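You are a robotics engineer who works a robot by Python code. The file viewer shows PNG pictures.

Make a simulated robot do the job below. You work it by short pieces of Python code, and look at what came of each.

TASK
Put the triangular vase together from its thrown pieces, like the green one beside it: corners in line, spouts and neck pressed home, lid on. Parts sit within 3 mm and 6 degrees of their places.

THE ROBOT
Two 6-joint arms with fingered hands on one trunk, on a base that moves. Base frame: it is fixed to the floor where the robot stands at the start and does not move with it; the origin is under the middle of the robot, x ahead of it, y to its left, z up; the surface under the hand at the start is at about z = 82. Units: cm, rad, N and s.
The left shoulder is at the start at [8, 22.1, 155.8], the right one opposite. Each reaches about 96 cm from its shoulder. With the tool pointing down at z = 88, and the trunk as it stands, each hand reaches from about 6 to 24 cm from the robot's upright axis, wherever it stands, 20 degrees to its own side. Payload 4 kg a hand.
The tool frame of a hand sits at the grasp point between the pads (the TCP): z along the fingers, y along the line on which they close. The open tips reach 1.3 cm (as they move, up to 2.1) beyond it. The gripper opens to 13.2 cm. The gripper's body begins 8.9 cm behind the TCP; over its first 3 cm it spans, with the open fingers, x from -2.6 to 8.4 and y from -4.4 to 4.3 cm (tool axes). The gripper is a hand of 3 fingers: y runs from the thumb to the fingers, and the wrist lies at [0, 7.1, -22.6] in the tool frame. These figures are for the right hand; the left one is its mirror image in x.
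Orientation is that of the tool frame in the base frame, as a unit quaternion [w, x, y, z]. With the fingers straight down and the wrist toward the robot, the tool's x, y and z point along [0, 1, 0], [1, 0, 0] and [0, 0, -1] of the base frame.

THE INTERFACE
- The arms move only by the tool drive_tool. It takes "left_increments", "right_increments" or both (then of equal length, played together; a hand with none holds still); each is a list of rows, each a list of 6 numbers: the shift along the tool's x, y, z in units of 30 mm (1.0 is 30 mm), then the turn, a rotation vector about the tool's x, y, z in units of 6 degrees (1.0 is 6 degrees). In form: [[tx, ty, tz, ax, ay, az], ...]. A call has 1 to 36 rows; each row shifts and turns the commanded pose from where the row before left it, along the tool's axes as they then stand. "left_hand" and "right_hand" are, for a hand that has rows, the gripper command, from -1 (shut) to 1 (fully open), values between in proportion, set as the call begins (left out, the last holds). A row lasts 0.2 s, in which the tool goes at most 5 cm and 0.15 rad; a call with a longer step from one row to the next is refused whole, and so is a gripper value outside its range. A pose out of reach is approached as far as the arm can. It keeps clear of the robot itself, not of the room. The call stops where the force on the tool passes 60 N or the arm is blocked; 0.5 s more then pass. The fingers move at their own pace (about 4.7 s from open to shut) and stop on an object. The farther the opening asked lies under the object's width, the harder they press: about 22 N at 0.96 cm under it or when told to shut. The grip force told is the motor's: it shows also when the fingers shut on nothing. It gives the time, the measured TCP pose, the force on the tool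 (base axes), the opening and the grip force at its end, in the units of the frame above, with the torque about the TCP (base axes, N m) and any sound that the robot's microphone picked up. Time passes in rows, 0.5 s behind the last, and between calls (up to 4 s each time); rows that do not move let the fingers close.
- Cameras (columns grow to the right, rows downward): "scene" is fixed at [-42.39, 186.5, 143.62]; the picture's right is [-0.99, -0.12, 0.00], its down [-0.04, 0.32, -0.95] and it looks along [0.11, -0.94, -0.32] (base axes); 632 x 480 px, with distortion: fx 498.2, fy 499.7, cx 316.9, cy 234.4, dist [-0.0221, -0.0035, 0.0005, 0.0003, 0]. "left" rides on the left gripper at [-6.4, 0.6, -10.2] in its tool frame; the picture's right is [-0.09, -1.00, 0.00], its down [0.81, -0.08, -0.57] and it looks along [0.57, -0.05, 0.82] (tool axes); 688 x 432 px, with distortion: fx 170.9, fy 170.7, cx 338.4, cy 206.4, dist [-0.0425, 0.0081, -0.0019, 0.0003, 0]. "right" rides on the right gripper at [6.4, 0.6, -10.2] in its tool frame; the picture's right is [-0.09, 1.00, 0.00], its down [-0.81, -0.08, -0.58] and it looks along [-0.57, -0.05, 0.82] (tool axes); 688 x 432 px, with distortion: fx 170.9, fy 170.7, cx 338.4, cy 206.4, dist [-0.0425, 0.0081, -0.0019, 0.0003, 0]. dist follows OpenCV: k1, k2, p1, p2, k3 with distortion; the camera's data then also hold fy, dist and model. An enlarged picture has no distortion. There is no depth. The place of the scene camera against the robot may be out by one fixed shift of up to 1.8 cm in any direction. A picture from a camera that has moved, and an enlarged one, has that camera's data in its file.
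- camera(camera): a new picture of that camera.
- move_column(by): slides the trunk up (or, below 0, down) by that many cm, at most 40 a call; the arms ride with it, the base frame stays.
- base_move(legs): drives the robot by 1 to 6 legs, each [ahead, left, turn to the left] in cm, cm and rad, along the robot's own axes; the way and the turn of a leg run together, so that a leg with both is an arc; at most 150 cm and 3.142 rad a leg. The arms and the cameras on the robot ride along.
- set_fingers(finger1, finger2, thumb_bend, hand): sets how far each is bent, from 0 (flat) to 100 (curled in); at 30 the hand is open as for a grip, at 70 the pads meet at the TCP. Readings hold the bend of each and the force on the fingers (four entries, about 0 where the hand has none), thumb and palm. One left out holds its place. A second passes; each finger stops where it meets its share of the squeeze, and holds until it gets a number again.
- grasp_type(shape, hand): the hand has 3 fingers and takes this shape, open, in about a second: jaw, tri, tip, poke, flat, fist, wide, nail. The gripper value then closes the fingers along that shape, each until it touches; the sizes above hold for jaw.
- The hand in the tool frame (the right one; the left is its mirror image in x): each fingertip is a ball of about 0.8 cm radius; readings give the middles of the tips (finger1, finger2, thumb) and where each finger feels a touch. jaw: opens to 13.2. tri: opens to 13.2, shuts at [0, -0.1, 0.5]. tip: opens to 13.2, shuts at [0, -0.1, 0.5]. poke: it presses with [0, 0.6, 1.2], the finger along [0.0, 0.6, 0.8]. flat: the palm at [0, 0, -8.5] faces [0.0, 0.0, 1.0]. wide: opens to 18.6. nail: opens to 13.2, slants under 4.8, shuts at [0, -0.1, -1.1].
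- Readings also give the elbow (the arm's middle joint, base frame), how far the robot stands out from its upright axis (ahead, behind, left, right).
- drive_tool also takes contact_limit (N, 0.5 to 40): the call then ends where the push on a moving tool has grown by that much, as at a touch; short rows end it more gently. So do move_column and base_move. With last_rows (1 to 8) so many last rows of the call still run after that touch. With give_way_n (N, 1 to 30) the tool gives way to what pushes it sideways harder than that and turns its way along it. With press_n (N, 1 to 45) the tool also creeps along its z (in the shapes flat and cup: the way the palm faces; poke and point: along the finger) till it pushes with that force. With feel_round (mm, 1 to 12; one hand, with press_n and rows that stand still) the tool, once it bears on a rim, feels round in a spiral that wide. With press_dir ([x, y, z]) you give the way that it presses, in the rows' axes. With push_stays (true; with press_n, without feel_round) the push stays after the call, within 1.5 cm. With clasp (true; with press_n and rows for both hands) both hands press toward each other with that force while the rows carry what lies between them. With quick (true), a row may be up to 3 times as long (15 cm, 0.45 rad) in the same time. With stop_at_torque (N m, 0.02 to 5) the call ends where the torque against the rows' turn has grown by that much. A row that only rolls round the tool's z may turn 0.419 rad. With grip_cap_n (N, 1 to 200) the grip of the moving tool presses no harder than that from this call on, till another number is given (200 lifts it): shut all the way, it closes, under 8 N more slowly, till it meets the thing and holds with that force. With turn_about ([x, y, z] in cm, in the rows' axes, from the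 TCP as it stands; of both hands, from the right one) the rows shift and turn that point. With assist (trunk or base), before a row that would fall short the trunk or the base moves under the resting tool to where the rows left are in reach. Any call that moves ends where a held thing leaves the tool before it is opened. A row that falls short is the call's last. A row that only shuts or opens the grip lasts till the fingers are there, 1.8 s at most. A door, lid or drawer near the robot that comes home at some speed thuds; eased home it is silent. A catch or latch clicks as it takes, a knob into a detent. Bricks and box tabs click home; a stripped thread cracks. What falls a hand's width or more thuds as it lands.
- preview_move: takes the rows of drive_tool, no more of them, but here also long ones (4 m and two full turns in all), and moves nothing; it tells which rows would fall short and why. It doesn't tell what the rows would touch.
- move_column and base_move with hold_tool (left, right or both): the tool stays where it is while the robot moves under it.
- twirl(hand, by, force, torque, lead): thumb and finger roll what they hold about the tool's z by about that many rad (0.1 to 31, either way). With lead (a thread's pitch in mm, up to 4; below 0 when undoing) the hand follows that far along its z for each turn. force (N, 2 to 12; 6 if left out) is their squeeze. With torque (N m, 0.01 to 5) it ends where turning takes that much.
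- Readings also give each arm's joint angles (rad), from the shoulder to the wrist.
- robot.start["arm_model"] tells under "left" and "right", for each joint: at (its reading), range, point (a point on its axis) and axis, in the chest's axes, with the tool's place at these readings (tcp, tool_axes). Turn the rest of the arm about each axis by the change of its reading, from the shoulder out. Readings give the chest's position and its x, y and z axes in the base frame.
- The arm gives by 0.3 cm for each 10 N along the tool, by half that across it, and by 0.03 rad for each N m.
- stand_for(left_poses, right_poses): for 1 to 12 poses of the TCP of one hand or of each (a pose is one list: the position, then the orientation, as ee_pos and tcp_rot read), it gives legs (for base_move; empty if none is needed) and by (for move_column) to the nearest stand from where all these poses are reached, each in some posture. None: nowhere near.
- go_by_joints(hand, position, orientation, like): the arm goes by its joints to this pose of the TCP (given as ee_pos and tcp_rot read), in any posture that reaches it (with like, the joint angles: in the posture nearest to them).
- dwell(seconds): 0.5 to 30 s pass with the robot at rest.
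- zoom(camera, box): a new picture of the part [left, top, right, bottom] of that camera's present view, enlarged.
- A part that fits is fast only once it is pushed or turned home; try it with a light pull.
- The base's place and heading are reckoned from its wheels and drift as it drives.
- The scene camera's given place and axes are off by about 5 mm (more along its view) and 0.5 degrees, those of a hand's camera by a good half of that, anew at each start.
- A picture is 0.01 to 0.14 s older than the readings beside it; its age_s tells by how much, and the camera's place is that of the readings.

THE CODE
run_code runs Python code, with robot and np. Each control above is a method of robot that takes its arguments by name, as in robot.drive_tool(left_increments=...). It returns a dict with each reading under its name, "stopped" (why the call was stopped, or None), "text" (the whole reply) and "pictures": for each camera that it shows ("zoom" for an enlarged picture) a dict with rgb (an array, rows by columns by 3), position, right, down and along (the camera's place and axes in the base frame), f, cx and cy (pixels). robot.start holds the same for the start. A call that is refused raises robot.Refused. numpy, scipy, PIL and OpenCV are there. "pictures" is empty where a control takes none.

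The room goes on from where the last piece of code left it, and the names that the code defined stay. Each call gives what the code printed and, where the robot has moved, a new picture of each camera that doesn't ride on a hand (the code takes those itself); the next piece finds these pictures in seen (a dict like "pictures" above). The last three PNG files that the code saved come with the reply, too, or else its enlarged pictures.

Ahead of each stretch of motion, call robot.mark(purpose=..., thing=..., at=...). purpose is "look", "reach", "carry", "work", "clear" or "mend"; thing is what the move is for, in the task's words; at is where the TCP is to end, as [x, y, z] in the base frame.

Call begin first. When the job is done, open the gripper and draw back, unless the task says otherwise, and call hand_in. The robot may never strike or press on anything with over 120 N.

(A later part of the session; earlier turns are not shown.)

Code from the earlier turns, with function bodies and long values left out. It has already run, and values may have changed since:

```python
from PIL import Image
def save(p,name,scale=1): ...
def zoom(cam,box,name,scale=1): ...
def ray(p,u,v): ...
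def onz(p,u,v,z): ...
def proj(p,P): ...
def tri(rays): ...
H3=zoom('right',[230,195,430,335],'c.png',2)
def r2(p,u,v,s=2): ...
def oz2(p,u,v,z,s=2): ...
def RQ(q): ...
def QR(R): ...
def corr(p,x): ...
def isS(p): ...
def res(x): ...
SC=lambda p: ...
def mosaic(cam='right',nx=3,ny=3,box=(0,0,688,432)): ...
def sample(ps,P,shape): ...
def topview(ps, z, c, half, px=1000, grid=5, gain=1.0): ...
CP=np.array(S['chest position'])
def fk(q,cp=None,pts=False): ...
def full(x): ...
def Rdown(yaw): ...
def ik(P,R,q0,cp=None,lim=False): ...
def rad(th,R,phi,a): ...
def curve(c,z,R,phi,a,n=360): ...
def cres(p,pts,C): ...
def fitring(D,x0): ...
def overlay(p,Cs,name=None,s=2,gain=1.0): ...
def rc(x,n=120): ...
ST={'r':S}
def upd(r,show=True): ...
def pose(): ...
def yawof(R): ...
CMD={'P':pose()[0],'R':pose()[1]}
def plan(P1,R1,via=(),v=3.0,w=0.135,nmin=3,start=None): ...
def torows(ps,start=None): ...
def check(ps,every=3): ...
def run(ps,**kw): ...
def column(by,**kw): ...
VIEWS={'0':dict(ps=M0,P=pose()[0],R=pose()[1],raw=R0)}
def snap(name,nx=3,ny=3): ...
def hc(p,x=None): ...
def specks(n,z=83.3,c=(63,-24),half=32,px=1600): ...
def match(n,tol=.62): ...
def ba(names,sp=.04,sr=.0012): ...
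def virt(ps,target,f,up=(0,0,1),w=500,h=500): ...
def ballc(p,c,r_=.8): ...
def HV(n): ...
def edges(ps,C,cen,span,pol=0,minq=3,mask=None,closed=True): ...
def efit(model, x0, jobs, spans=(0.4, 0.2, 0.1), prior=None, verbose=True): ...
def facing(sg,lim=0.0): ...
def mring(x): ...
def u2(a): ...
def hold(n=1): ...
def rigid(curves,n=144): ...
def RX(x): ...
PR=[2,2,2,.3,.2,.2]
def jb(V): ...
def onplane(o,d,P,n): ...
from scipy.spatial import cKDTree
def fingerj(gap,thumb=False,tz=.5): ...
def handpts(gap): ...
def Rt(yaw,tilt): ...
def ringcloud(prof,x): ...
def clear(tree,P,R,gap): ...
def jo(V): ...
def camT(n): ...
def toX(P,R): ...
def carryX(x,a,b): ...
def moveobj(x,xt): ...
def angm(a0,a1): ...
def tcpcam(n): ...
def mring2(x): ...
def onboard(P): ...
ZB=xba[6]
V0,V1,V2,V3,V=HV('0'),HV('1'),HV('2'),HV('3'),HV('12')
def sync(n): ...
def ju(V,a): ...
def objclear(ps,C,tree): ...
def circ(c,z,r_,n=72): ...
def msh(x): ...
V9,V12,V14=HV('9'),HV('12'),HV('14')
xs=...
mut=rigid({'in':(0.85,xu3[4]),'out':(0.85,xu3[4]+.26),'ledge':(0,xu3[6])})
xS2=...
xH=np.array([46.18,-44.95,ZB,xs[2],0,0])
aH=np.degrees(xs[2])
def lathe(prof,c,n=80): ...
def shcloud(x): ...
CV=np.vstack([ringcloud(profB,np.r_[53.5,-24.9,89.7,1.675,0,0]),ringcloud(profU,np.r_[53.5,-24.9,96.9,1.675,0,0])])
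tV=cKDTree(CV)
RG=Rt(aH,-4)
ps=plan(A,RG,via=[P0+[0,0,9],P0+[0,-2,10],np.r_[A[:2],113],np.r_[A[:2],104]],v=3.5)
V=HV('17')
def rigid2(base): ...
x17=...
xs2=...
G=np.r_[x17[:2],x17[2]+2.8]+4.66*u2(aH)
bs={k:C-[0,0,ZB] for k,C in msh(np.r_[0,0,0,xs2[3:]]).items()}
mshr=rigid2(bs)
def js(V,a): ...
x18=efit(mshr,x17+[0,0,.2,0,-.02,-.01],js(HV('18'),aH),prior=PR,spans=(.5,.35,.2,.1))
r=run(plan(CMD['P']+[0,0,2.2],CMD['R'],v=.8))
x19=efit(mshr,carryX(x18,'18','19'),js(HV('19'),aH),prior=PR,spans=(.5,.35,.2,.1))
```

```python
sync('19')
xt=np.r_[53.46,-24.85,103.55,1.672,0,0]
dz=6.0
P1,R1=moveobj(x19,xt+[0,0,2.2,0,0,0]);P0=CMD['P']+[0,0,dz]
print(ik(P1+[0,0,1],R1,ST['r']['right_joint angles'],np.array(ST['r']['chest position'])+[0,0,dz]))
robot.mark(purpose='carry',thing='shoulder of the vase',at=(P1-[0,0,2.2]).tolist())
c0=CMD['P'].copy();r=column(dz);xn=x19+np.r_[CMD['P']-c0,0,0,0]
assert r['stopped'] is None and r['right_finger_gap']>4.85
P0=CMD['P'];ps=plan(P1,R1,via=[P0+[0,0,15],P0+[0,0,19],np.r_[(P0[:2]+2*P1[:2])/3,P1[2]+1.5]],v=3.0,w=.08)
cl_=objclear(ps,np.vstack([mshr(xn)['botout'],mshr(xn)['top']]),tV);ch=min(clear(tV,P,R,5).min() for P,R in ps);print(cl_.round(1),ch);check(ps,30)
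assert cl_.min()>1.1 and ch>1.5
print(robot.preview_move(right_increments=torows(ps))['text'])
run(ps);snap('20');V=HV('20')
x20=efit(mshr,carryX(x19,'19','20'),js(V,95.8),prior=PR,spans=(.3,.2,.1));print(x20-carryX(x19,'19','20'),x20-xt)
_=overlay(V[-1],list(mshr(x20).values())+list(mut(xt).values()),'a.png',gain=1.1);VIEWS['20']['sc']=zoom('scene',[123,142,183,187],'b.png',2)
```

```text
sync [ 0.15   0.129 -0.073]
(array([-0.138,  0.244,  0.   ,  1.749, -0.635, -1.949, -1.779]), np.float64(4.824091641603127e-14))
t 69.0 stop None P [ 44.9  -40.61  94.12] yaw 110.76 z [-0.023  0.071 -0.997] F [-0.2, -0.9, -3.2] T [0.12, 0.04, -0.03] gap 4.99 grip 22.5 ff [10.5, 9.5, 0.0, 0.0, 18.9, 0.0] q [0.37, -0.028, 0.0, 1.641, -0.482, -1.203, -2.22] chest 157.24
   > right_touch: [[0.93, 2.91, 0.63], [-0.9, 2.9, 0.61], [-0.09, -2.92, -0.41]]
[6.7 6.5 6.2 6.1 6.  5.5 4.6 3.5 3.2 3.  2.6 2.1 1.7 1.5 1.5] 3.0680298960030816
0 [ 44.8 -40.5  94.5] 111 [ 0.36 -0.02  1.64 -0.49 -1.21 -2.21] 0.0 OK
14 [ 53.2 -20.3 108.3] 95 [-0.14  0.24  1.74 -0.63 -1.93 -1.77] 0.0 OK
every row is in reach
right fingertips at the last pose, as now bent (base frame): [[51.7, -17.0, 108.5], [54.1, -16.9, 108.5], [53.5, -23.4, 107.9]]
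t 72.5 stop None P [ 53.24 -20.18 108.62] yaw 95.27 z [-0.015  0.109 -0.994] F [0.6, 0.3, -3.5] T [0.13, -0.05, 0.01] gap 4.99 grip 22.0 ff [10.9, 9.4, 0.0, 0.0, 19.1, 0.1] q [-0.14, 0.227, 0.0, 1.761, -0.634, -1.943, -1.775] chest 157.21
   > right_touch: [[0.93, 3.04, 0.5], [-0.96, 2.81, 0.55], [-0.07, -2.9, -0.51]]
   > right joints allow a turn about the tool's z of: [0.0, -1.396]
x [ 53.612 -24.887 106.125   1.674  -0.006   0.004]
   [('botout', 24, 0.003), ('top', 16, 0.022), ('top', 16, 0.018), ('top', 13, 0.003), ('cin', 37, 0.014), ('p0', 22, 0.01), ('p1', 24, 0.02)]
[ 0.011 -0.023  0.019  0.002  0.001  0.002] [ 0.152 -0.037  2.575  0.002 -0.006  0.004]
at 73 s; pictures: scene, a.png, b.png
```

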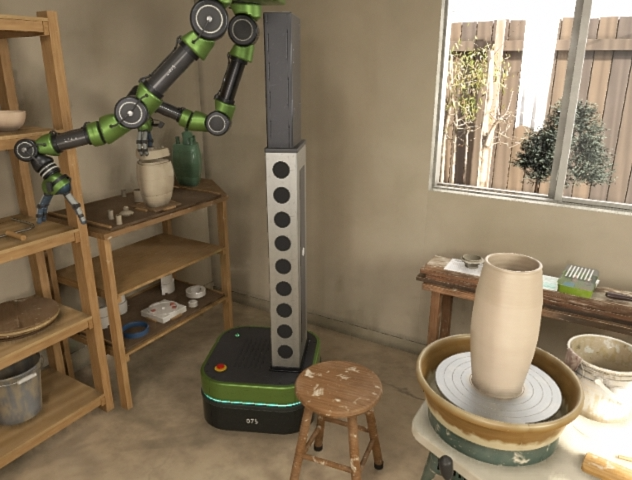

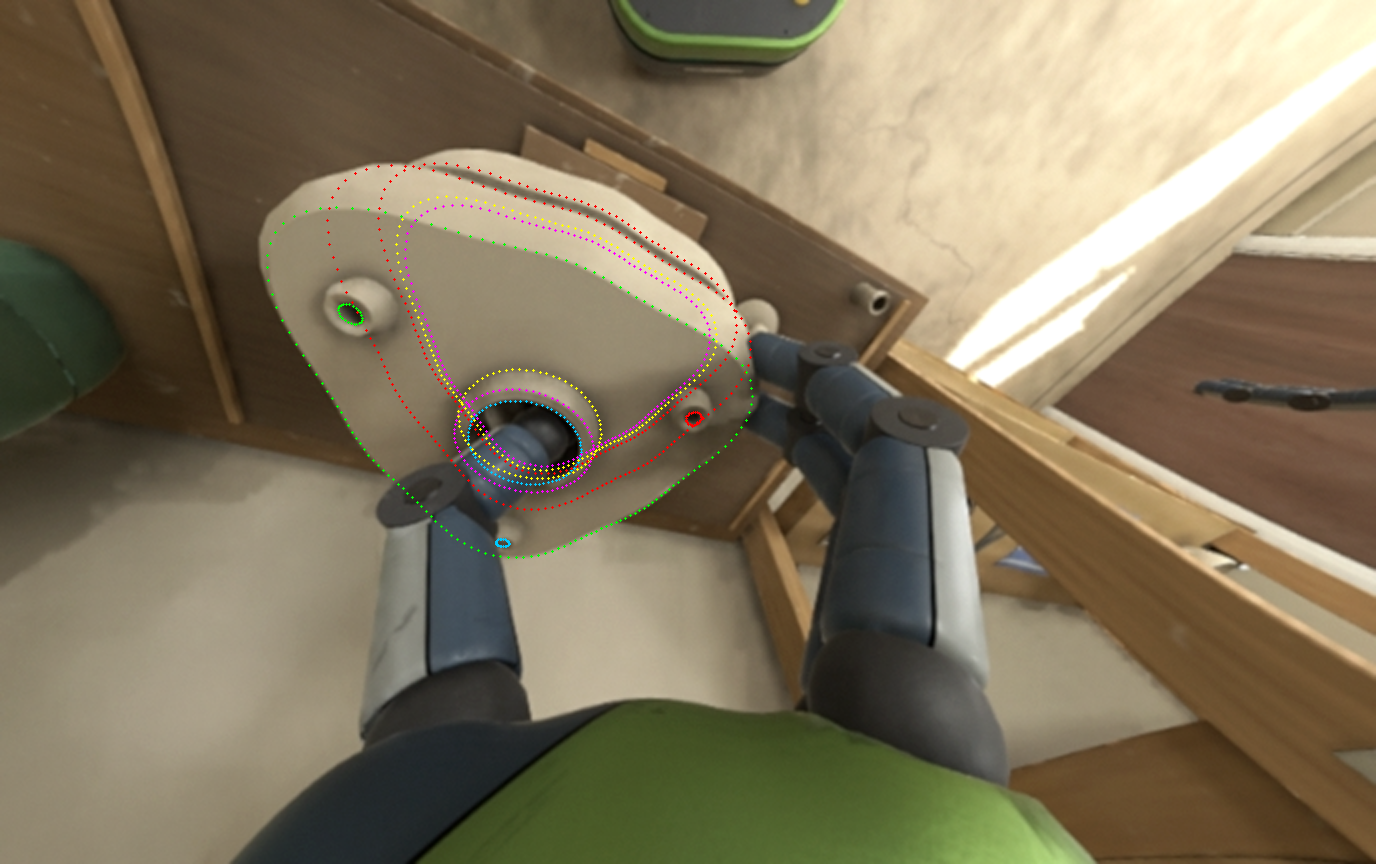

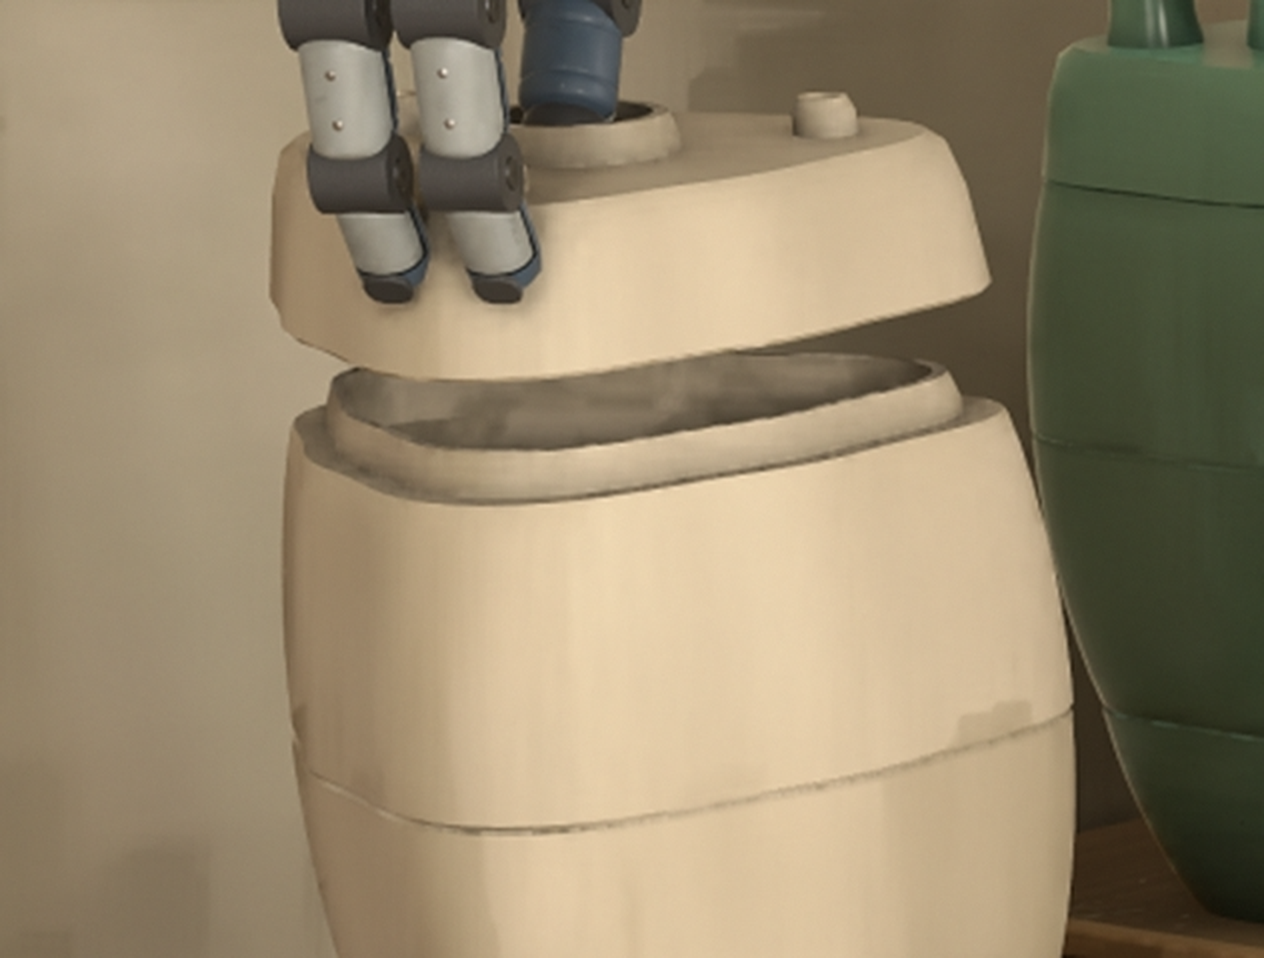

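```python
xS20=efit(mut,xt,[(V,'ledge',1,angm(125,205))],prior=[.1,.1,.1,.005,.002,.002],spans=(.25,.15,.1));dh=x20-xS20;print('hand',dh)
sc=[SC(VIEWS['20']['sc'])]
xFs=efit(mut,xt+[.3,-.45,0,0,0,0],[(sc,'ledge',0,angm(0,225))],prior=[1,1,.01,.002,.002,.002],spans=(.4,.2,.1))
x20s=efit(mshr,dh+xFs,[(sc,'botout',-1,angm(0,220))],prior=[.3,.3,.1,.01,.01,.01],spans=(.3,.2,.1));d=x20s-xFs;print(d,'lateral',d[:2]@[.914,.407],dh[:2]@[.914,.407])
_=overlay(sc[0],[mshr(dh+xFs)[k] for k in('botout','top')]+[mut(xFs)['ledge']],'a.png')
assert abs((d-dh)[:2]@[.914,.407])<.15
P1,R1=moveobj(x20,np.r_[xS20[:3]-[0,0,.2],1.673,0,0])
robot.mark(purpose='carry',thing='shoulder of the vase',at=P1.tolist())
r=run(plan(P1,R1,via=[P1+[0,0,2]],v=.45)+[(P1,R1)]*2,contact_limit=9);print(r.get('right_mean force'))
_=zoom('scene',[123,142,183,187],'b.png',2)
```

```text
x [ 53.549 -24.913 103.552   1.672   0.     -0.   ]
   [('ledge', 32, 0.003)]
hand [ 0.063  0.026  2.573  0.002 -0.006  0.004]
x [ 53.698 -24.999 103.549   1.673  -0.003   0.003]
   [('ledge', 90, 0.005)]
x [ 53.821 -25.15  106.195   1.677  -0.014  -0.003]
   [('botout', 72, 0.01)]
[ 0.123 -0.151  2.646  0.005 -0.012 -0.006] lateral 0.05124594303817005 0.0684624676881389
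t 75.1 stop None P [ 53.19 -20.14 106.08] yaw 95.41 z [-0.008  0.118 -0.993] F [-2.1, 1.8, 1.6] T [0.26, 0.02, -0.03] gap 4.99 grip 21.4 ff [12.7, 9.9, 0.1, 0.1, 18.3, 0.0] q [-0.134, 0.204, 0.0, 1.712, -0.609, -1.876, -1.728] chest 157.27
   > right_touch: [[0.82, 2.96, 0.63], [-0.9, 2.78, 0.61], [-0.11, -2.88, -0.39]]
   > right joints allow a turn about the tool's z of: [0.175, -1.222]
[-1.39, 0.86, 1.77]
at 75 s; pictures: scene, a.png, b.png
```

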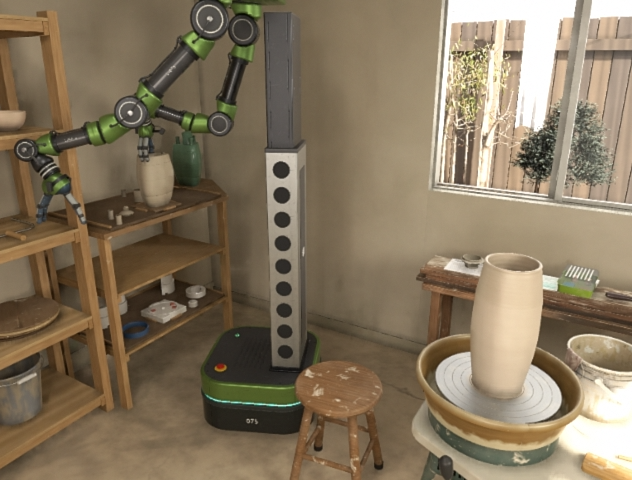

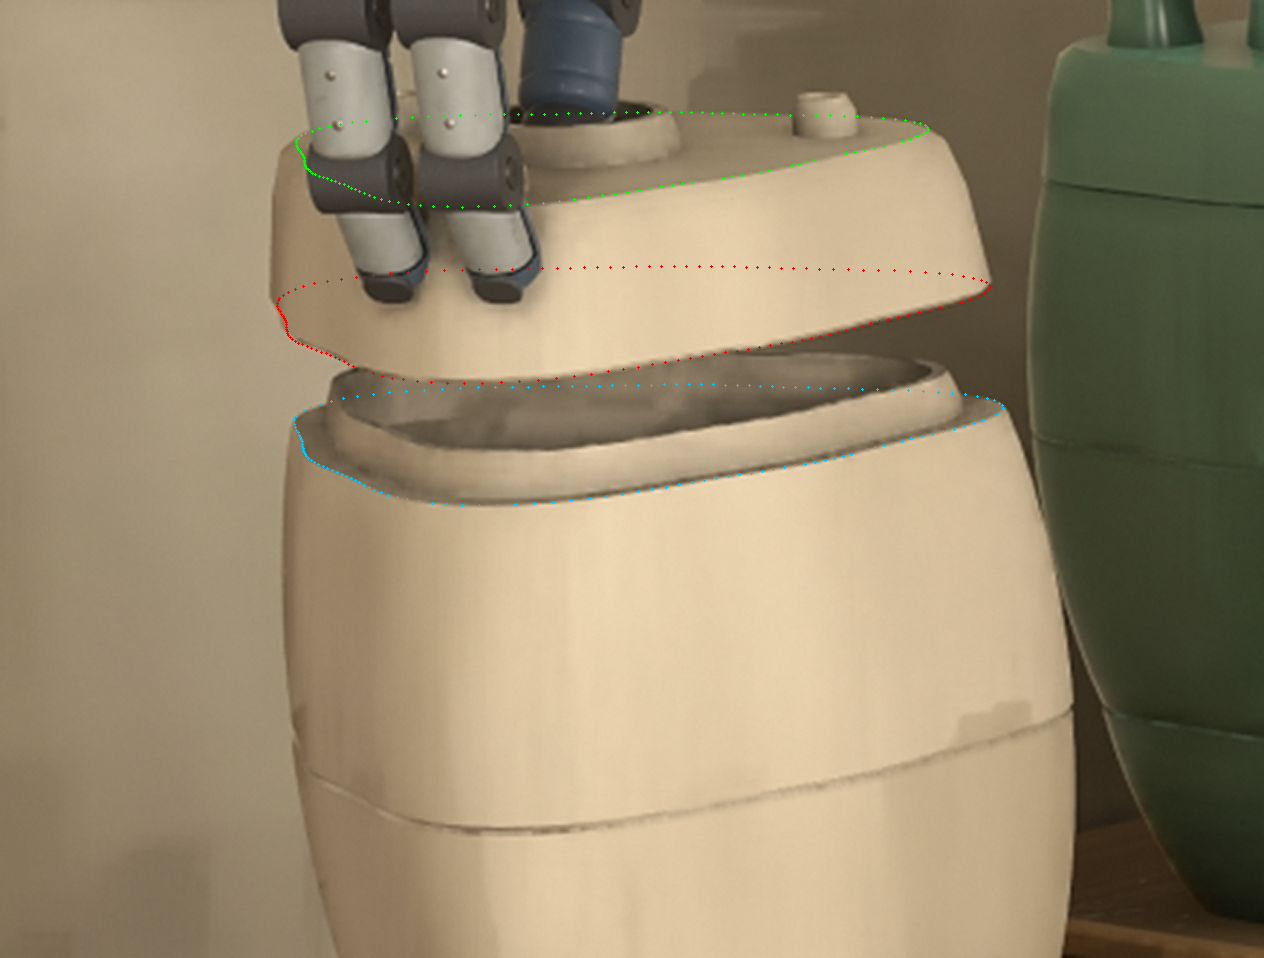

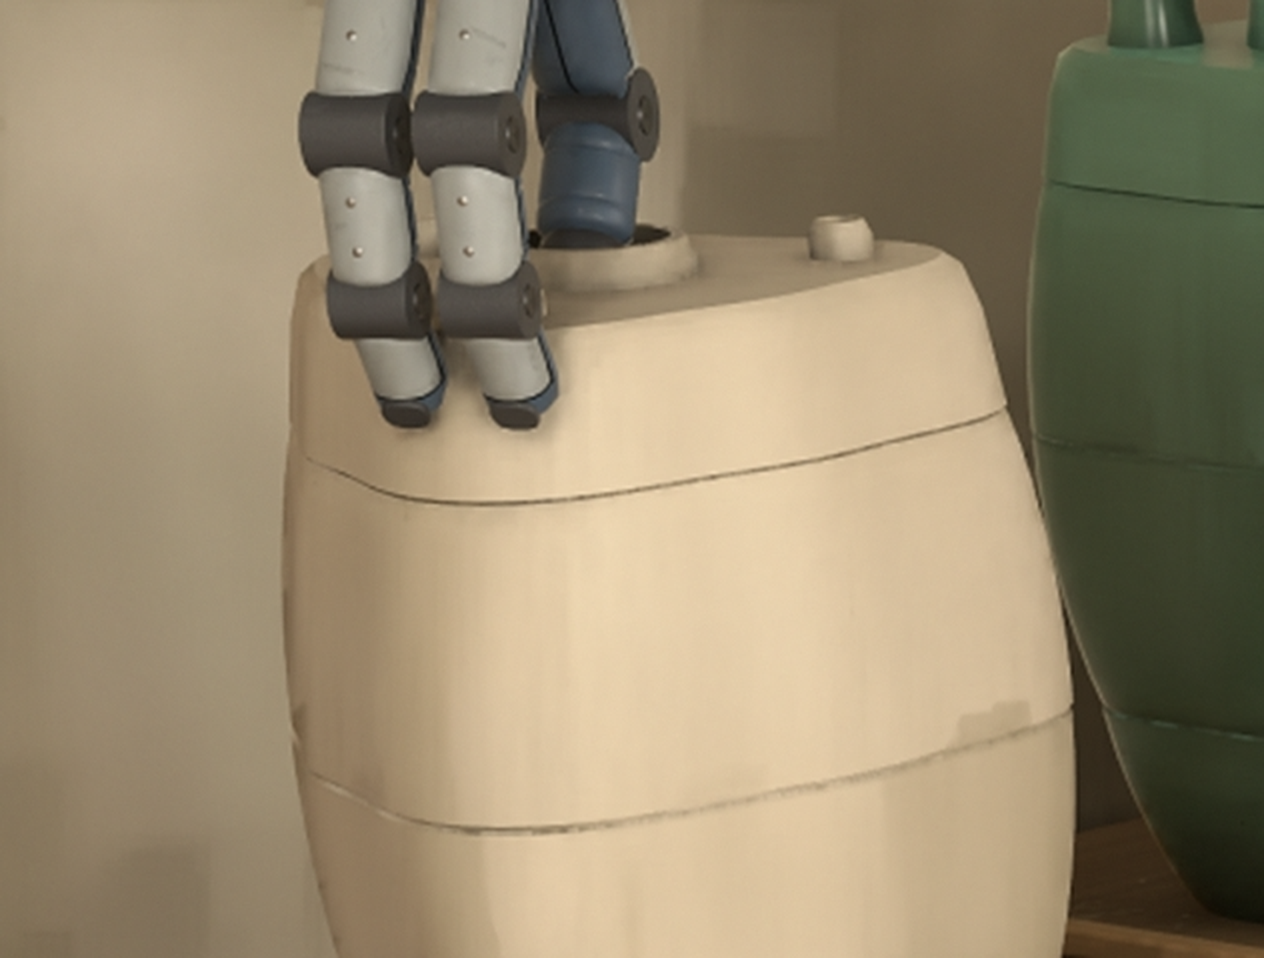

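```python
robot.mark(purpose='clear',thing='shoulder of the vase',at=(CMD['P']+[0,0,5]).tolist())
r=run(hold(1),right_hand=-1+2*6.5/18.6);snap('21');V=HV('21')
x21=efit(mshr,carryX(x20,'20','21'),js(V,95.8)[1:],prior=PR,spans=(.3,.2,.1))
def mtube(x): return {'in':circ(x[:2],x[2],x[3],48),'out':circ(x[:2],x[2]-.1,x[4],48),'bot':circ(x[:2],ZB,x[5],48)}
def sheet(items,name,cols=4):
    ims=[overlay(p,C,gain=1.3) for p,C in items]
    while len(ims)%cols: ims.append(ims[0]*0)
    Image.fromarray(np.vstack([np.hstack(ims[i:i+cols]) for i in range(0,len(ims),cols)])).save(name)
def look(n,c,size=6,w=170):
    V=HV(n);return virt(V,c,w*np.linalg.norm(np.array(c)-V[0]['position'])/size,w=w,h=w)
g={'sp1':([64.1,-4.0,86.9,.68,1.05,1.12],['1','2','7','8']),'sp2':([57,1.2,86.9,.68,1.05,1.12],['2','3','9','11']),'sp3':([77.4,-41.3,86.9,.68,1.05,1.12],['1','2','8','12'])}
sheet([(look(n,np.r_[x[:2],85.2],7),list(mtube(np.array(x)).values())) for k,(x,ns) in g.items() for n in ns],'a.png')
```

```text
t 77.3 stop None P [ 53.11 -20.28 106.06] yaw 95.29 z [-0.009  0.114 -0.993] F [-0.8, 3.0, 0.1] T [-0.09, -0.04, -0.02] gap 6.51 grip 0.0 ff [0.0, 0.0, 0.1, 0.0, 3.2, 0.1] q [-0.136, 0.204, 0.0, 1.712, -0.614, -1.876, -1.728] chest 157.26
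   > right_touch: [-, -, [-0.18, -6.11, -2.37]]
   > right joints allow a turn about the tool's z of: [0.175, -1.222]
x [ 53.501 -25.022 103.593   1.675   0.004   0.006]
   [('top', 16, 0.01), ('top', 19, 0.015), ('top', 14, 0.002), ('cin', 26, 0.012), ('p0', 21, 0.008), ('p1', 24, 0.019)]
at 77 s; pictures: scene, a.png
```

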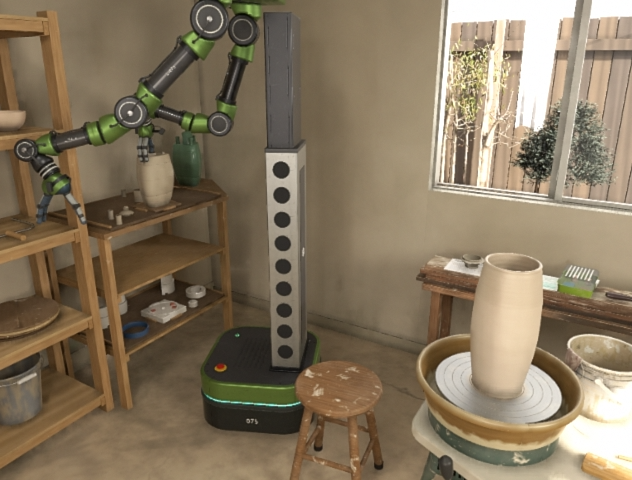

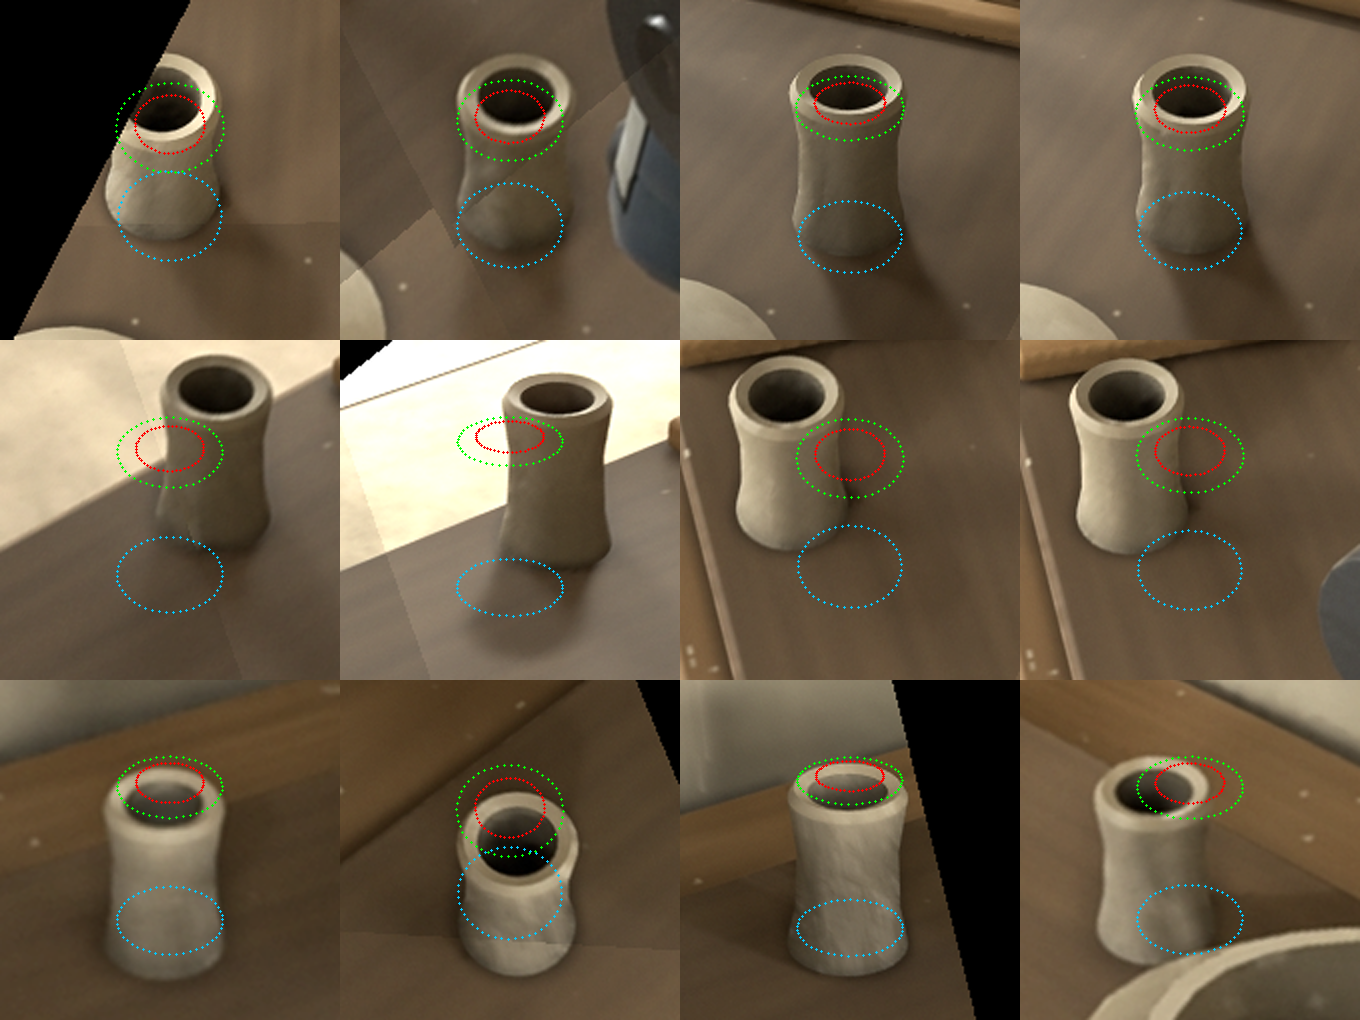

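```python
clk={'sp1':[(165,99),(516-340,96),(847-680,83),(1190-1020,88)],'sp2':[(216,388-340),(557-340,395-340),(786-680,394-340),(1127-1020,394-340)],'sp3':[(164,802-680),(518-340,838-680),(848-680,787-680),(1153-1020,788-680)]}
XT={}
for k_,(x,ns) in g.items():
    P,e=tri([r2(look(n,np.r_[x[:2],85.2],7),*c) for n,c in zip(ns,clk[k_])]);print(k_,P,np.round(e,2))
    XT[k_]=efit(mtube,np.r_[P,.78,1.12,1.22],[j for n in ns for j in ((HV(n),'in',1,facing(1,-.1)),(HV(n),'out',-1,lambda C,o:facing(1,-.25)(C,o)&facing(-1,-.1)(C,o)),(HV(n),'bot',-1,facing(1,0)))],spans=(.2,.1),prior=[1,1,1,.2,.2,.2])
P,e=tri([r2(hc(H3),998,298),ray(HV('1')[-1],573/2,429/2),ray(HV('17')[-1],691/2,599/2),ray(HV('19')[-1],686/2,651/2)]);print('neck',P,e)
ns=['0','1','17','19']
XT['neck']=efit(mtube,np.r_[P,2.25,2.75,2.6],[j for n in ns for j in ((HV(n),'in',1,facing(1,-.1)),(HV(n),'out',-1,lambda C,o:facing(1,-.25)(C,o)&facing(-1,-.1)(C,o)),(HV(n),'bot',-1,facing(1,0)))],spans=(.3,.2,.1),prior=[1,1,1,.2,.2,.2])
Pl,e=tri([ray(HV('1')[-1],830/2,41/2),ray(HV('3')[-1],1122/2,265/2),ray(HV('7')[-1],1236/2,344/2),ray(HV('8')[-1],1141/2,312/2),ray(HV('2')[-1],947/2,229/2)]);print('lid top',Pl,e)
sheet([(look(n,np.r_[XT['neck'][:2],86],10),list(mtube(XT['neck']).values())) for n in ns]+[(look(n,np.r_[Pl[:2],85],8),[circ(Pl,Pl[2],.65,30),circ(Pl,ZB+.85,2.8,48),circ(Pl,Pl[2]-.7,1.08,30)]) for n in ('1','3','7','8')]+[(look(n,np.r_[XT[k_][:2],85.2],6),list(mtube(XT[k_]).values())) for k_,n in (('sp1','7'),('sp2','9'),('sp3','8'),('sp3','2'))],'a.png')
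_=zoom('scene',[104,203,136,227],'b.png',2)
```

```text
sp1 [64.117 -3.591 87.084] [0.07 0.01 0.06 0.02]
x [64.088 -3.441 86.886  0.761  1.103  1.188]
   [('in', 20, 0.048), ('out', 5, 0.032), ('bot', 22, 0.041), ('in', 26, 0.022), ('out', 4, 0.055), ('bot', 13, 0.039), ('in', 25, 0.013), ('out', 6, 0.075), ('bot', 15, 0.01), ('in', 21, 0.033), ('out', 7, 0.007), ('bot', 13, 0.02)]
sp2 [57.042  3.298 86.901] [0.02 0.02 0.01 0.01]
x [57.019  3.33  86.854  0.771  1.136  1.214]
   [('in', 26, 0.004), ('out', 2, 0.138), ('bot', 11, 0.114), ('in', 25, 0.01), ('out', 3, 0.089), ('bot', 18, 0.118), ('in', 26, 0.019), ('out', 8, 0.026), ('bot', 23, 0.014), ('in', 25, 0.019), ('out', 7, 0.025), ('bot', 23, 0.014)]
sp3 [ 77.003 -40.671  86.96 ] [0.04 0.06 0.06 0.05]
x [ 77.02  -40.671  86.886   0.778   1.187   1.192]
   [('in', 25, 0.014), ('out', 8, 0.023), ('bot', 23, 0.011), ('in', 25, 0.038), ('out', 11, 0.055), ('bot', 22, 0.048), ('in', 25, 0.022), ('out', 6, 0.048), ('bot', 23, 0.046), ('in', 26, 0.022), ('out', 6, 0.048), ('bot', 16, 0.072)]
neck [ 65.178 -33.713  88.577] [np.float64(0.11560171201672571), np.float64(0.1505073366320795), np.float64(0.1209903378942459), np.float64(0.1145393080066426)]
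x [ 65.211 -33.723  88.625   2.291   2.901   2.839]
   [('in', 20, 0.026), ('out', 5, 0.109), ('bot', 22, 0.066), ('in', 20, 0.046), ('out', 8, 0.007), ('bot', 21, 0.009), ('in', 19, 0.086), ('out', 6, 0.024), ('bot', 22, 0.034), ('in', 20, 0.026), ('out', 6, 0.039), ('bot', 21, 0.099)]
lid top [60.101 -9.144 87.182] [np.float64(0.09672860460648895), np.float64(0.07102015309955863), np.float64(0.17063853237586002), np.float64(0.08533063039767415), np.float64(0.33378135834380823)]
at 77 s; pictures: a.png, b.png
```

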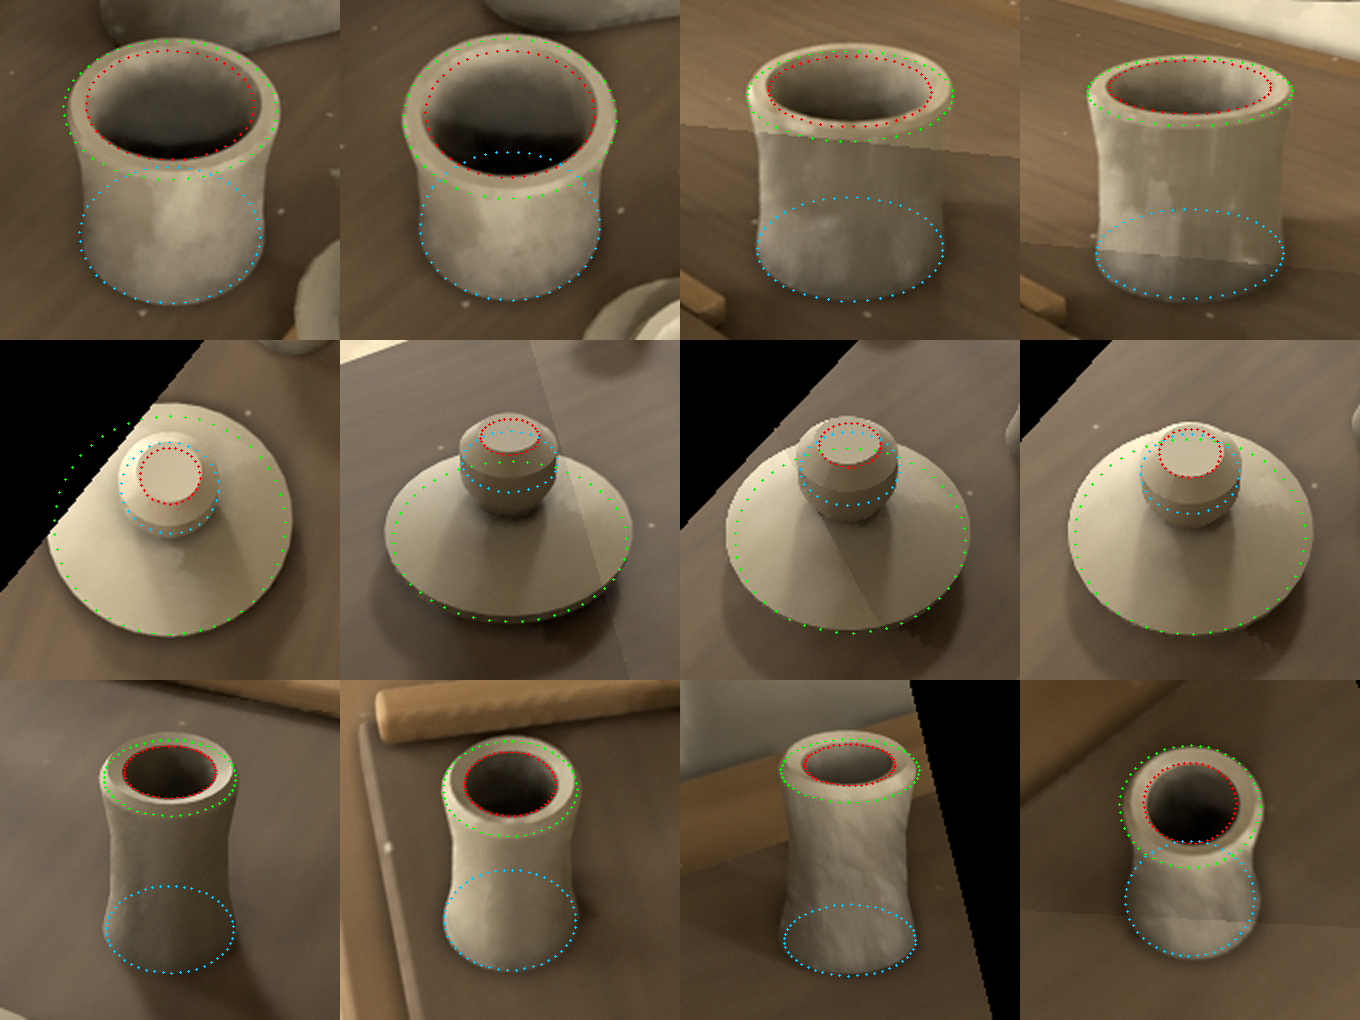

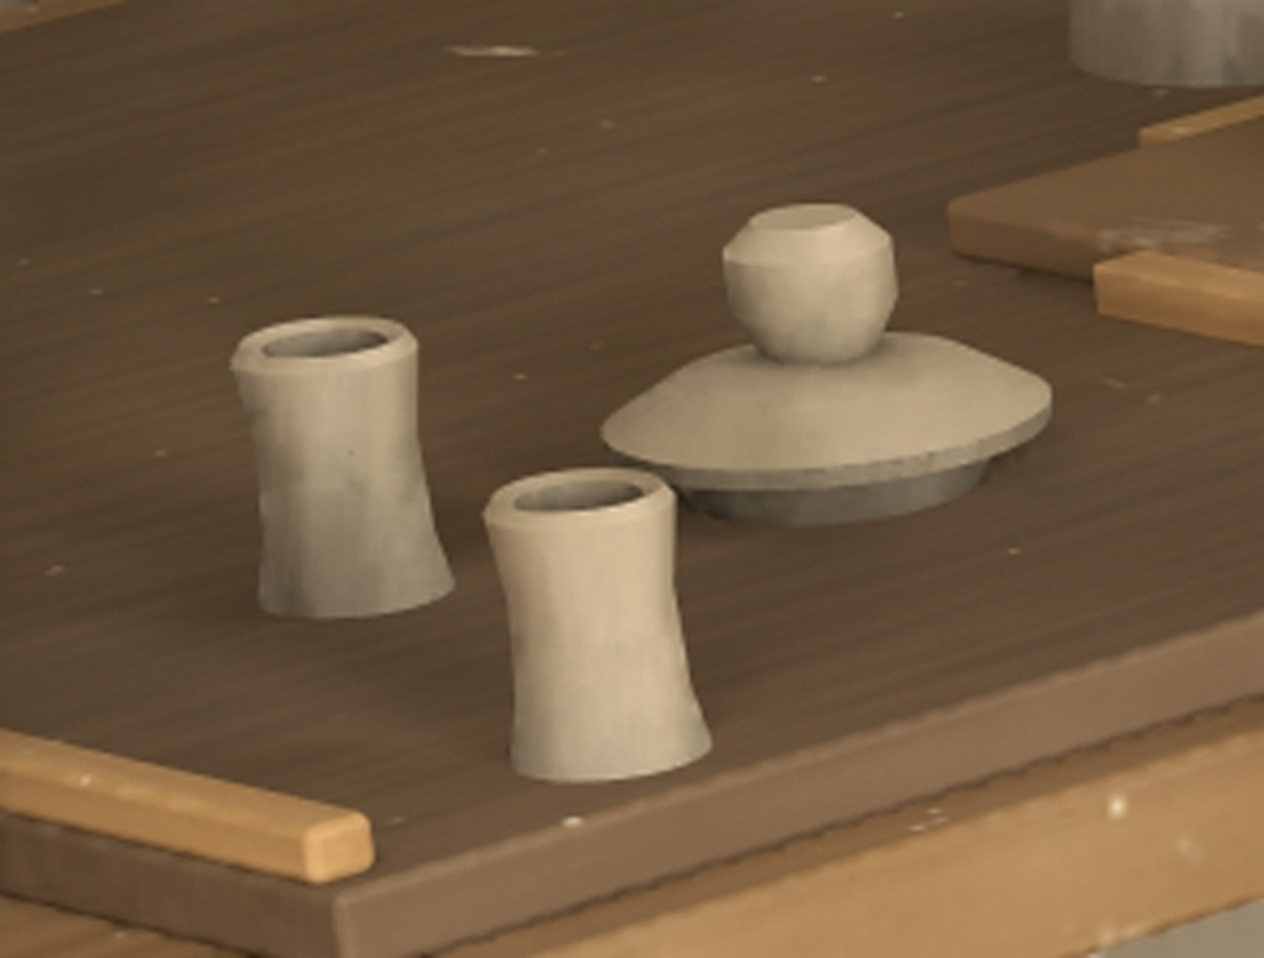

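```python
xSh=np.array([53.52,-24.95,103.57,1.674,0,0]);tH=cKDTree(shcloud(xSh));CV2=np.vstack([CV,shcloud(xSh)]);tV=cKDTree(CV2)
PEG=[xSh[:3]+[0,0,3.46]+5.22*u2(95.9+120*i) for i in range(3)];print(PEG)
q0=[-.4,.5,0,.8,-.7,-.8,-1.9]
for n,P,yw in (('sp1',[64.1,-3.5,86],145),('sp2',[57,3.3,86],145),('sp3',[77,-40.7,86],135),('neck',[65.2,-33.7,88],130),('lid',[60.1,-9.1,86.7],145),('p0',PEG[0]+[0,0,5.5],145),('p1',PEG[1]+[0,0,5.5],145),('p2',PEG[2]+[0,0,5.5],140),('lidtop',[53.5,-25,117.5],145)):
    print(n,[(dz,ik(np.array(P,float),Rdown(yw),q0,CP+[0,0,dz])[0][[3,5,6]].round(2).tolist()) for dz in (1.4,-4,-10,-17)])
sync('21');P0=CMD['P'];c=XT['sp1']
G=np.r_[64.1,-3.5,ZB+2.7]-.24*u2(145);A=G+[0,0,4.6+5.4]
p1=plan(P0+[0,0,3.6],CMD['R'],via=[P0+[0,.1,1.5]],v=1.2);print([round(float(clear(tH,P,R,6.5).min()),2) for P,R in hold(1)+p1])
p2=plan(A,Rdown(145),via=[P0+[0,0,7.5],np.r_[(P0[:2]+2*A[:2])/3,112],np.r_[A[:2],104]],start=p1[-1],v=3.3)
print([round(float(clear(tV,P,R,5).min()),1) for P,R in p2]);check(p1+p2,4);print(robot.preview_move(right_increments=torows(p1+p2))['text'])
```

```text
[array([ 52.983, -19.758, 107.03 ]), array([ 49.292, -28.011, 107.03 ]), array([ 58.285, -27.081, 107.03 ])]
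sp1 [(1.4, [0.21, -0.74, -1.47]), (-4, [0.68, -0.99, -1.79]), (-10, [1.0, -1.18, -1.95]), (-17, [1.23, -1.35, -2.09])]
sp2 [(1.4, [0.49, -0.97, -1.49]), (-4, [0.9, -1.17, -1.71]), (-10, [1.16, -1.33, -1.85]), (-17, [1.37, -1.49, -1.97])]
sp3 [(1.4, [0.21, -0.36, -1.73]), (-4, [0.21, -0.44, -1.92]), (-10, [0.21, -0.56, -2.1]), (-17, [0.21, -0.72, -2.24])]
neck [(1.4, [0.61, -0.75, -1.97]), (-4, [0.95, -0.94, -2.15]), (-10, [1.19, -1.11, -2.27]), (-17, [1.38, -1.29, -2.38])]
lid [(1.4, [0.82, -0.92, -1.82]), (-4, [1.1, -1.08, -1.97]), (-10, [1.32, -1.24, -2.09]), (-17, [1.51, -1.41, -2.21])]
p0 [(1.4, [1.99, -1.58, -2.5]), (-4, [2.07, -1.72, -2.57]), (-10, [2.14, -1.87, -2.66]), (-17, [2.18, -2.04, -2.76])]
p1 [(1.4, [2.12, -1.52, -2.68]), (-4, [2.2, -1.68, -2.74]), (-10, [2.27, -1.86, -2.8]), (-17, [2.32, -2.06, -2.89])]
p2 [(1.4, [1.82, -1.5, -2.55]), (-4, [1.9, -1.64, -2.61]), (-10, [1.97, -1.78, -2.68]), (-17, [2.01, -1.94, -2.75])]
lidtop [(1.4, [2.07, -1.66, -2.66]), (-4, [2.13, -1.8, -2.72]), (-10, [2.18, -1.96, -2.8]), (-17, [2.19, -2.12, -2.88])]
sync [0.024 0.084 0.52 ]
[0.1, 0.19, 0.22, 0.1, 0.13, 0.39, 0.52]
[0.7, 1.8, 2.9, 3.7, 5.8, 8.4, 10.7, 12.7, 13.9, 14.1, 14.1, 14.1]
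0 [ 53.2 -20.3 106.3] 95 [-0.13  0.22  1.7  -0.61 -1.88 -1.73] 0.0 OK
4 [ 53.2 -20.3 109.5] 95 [-0.13  0.24  1.76 -0.63 -1.95 -1.79] 0.0 OK
8 [ 55.4 -17.  111.5] 103 [-0.21  0.31  1.73 -0.64 -1.93 -1.86] 0.0 OK
12 [ 61.8  -7.4 106.1] 126 [-0.37  0.44  1.35 -0.63 -1.59 -1.9 ] 0.0 OK
16 [64.3 -3.6 96.6] 144 [-0.42  0.52  0.95 -0.65 -1.16 -1.92] 0.0 OK
17 [64.3 -3.6 96. ] 145 [-0.42  0.52  0.93 -0.65 -1.13 -1.93] 0.0 OK
every row is in reach
right fingertips at the last pose, as now bent (base frame): [[60.3, -2.3, 95.4], [61.7, -0.4, 95.4], [67.8, -6.1, 95.5]]
at 77 s; pictures: scene
```

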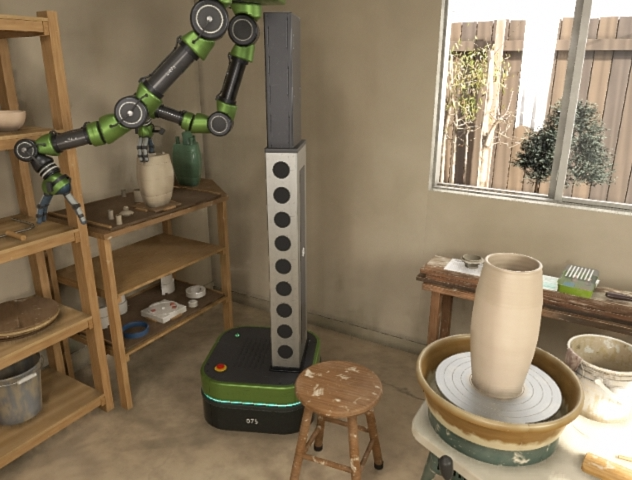

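```python
p1=plan(P0+[0,-.45,4.2],CMD['R'],via=[P0+[0,.1,1.0]],v=1.0);print([round(float(clear(tH,P,R,6.5).min()),2) for P,R in hold(1)+p1])
r=run(p1);snap('22');V=HV('22')
x22=efit(mshr,xSh,js(V,95.8)[1:],prior=PR,spans=(.3,.2,.1))
assert abs(x22[2]-103.6)<.4 and r['stopped'] is None
robot.mark(purpose='reach',thing='first spout',at=G.tolist())
p2=plan(A,Rdown(145),via=[P0+[0,1,7],np.r_[(P0[:2]+2*A[:2])/3,111],np.r_[A[:2],104]],v=3.3);assert min(clear(tV,P,R,5.5).min() for P,R in p2)>.8
run(p2,right_hand=-1+2*4.2/18.6);column(-5.4);snap('23');V=HV('23');print(ST['r']['right_fingertips'])
def jt(V): return [(V,'in',1,facing(1,-.1)),(V,'out',-1,lambda C,o:facing(1,-.25)(C,o)&facing(-1,-.1)(C,o)),(V,'bot',-1,facing(1,0))]
xt1=efit(mtube,np.r_[XT['sp1'][:2],86.9,.77,1.14,1.21],jt(V),spans=(.3,.2,.1),prior=[1,1,.1,.02,.03,.03])
save(VIEWS['23']['raw'],'a.png',2);_=overlay(look('23',np.r_[xt1[:2],87],10,500),list(mtube(xt1).values()),'b.png',gain=1.2)
```

```text
[0.1, 0.16, 0.34, 0.19, 0.28, 0.43, 0.82, 1.15, 1.26]
t 79.5 stop None P [ 53.24 -20.72 110.09] yaw 95.29 z [-0.009  0.118 -0.993] F [0.4, 0.4, -0.4] T [-0.02, -0.02, -0.01] gap 6.56 grip 0.1 ff [0.0, 0.0, 0.0, 0.0, 0.0, 0.0] q [-0.124, 0.234, 0.0, 1.796, -0.634, -1.963, -1.808] chest 157.31
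   > right joints allow a turn about the tool's z of: [0.0, -1.222]
x [ 53.414 -25.082 103.559   1.67   -0.008  -0.007]
   [('top', 16, 0.01), ('top', 28, 0.013), ('top', 14, 0.022), ('cin', 16, 0.008), ('p0', 23, 0.011), ('p1', 24, 0.015)]
t 82.6 stop None P [64.35 -3.71 95.8 ] yaw 144.92 z [ 0.004  0.002 -1.   ] F [0.5, 0.5, -0.7] T [0.01, -0.03, -0.01] gap 4.19 grip 0.0 ff [0.1, 0.0, 0.0, 0.1, 0.1, 0.0] q [-0.419, 0.497, 0.0, 0.96, -0.653, -1.138, -1.925] chest 157.25
   > right joints allow a turn about the tool's z of: [0.698, -0.698]
t 83.9 stop None P [64.25 -3.72 90.4 ] yaw 144.92 z [ 0.005  0.003 -1.   ] F [0.4, -0.7, 0.2] T [-0.02, -0.01, 0.01] gap 4.19 grip 0.1 ff [0.1, 0.1, 0.0, 0.0, 0.0, 0.0] q [-0.419, 0.497, 0.0, 0.963, -0.653, -1.138, -1.925] chest 151.87
[[1.16, 2.98, 0.47], [-1.2, 2.85, 0.52], [0.02, -3.0, 0.4]]
x [64.047 -3.441 86.895  0.777  1.157  1.236]
   [('in', 18, 0.005), ('out', 12, 0.038), ('bot', 19, 0.006)]
at 84 s; pictures: scene, a.png, b.png
```

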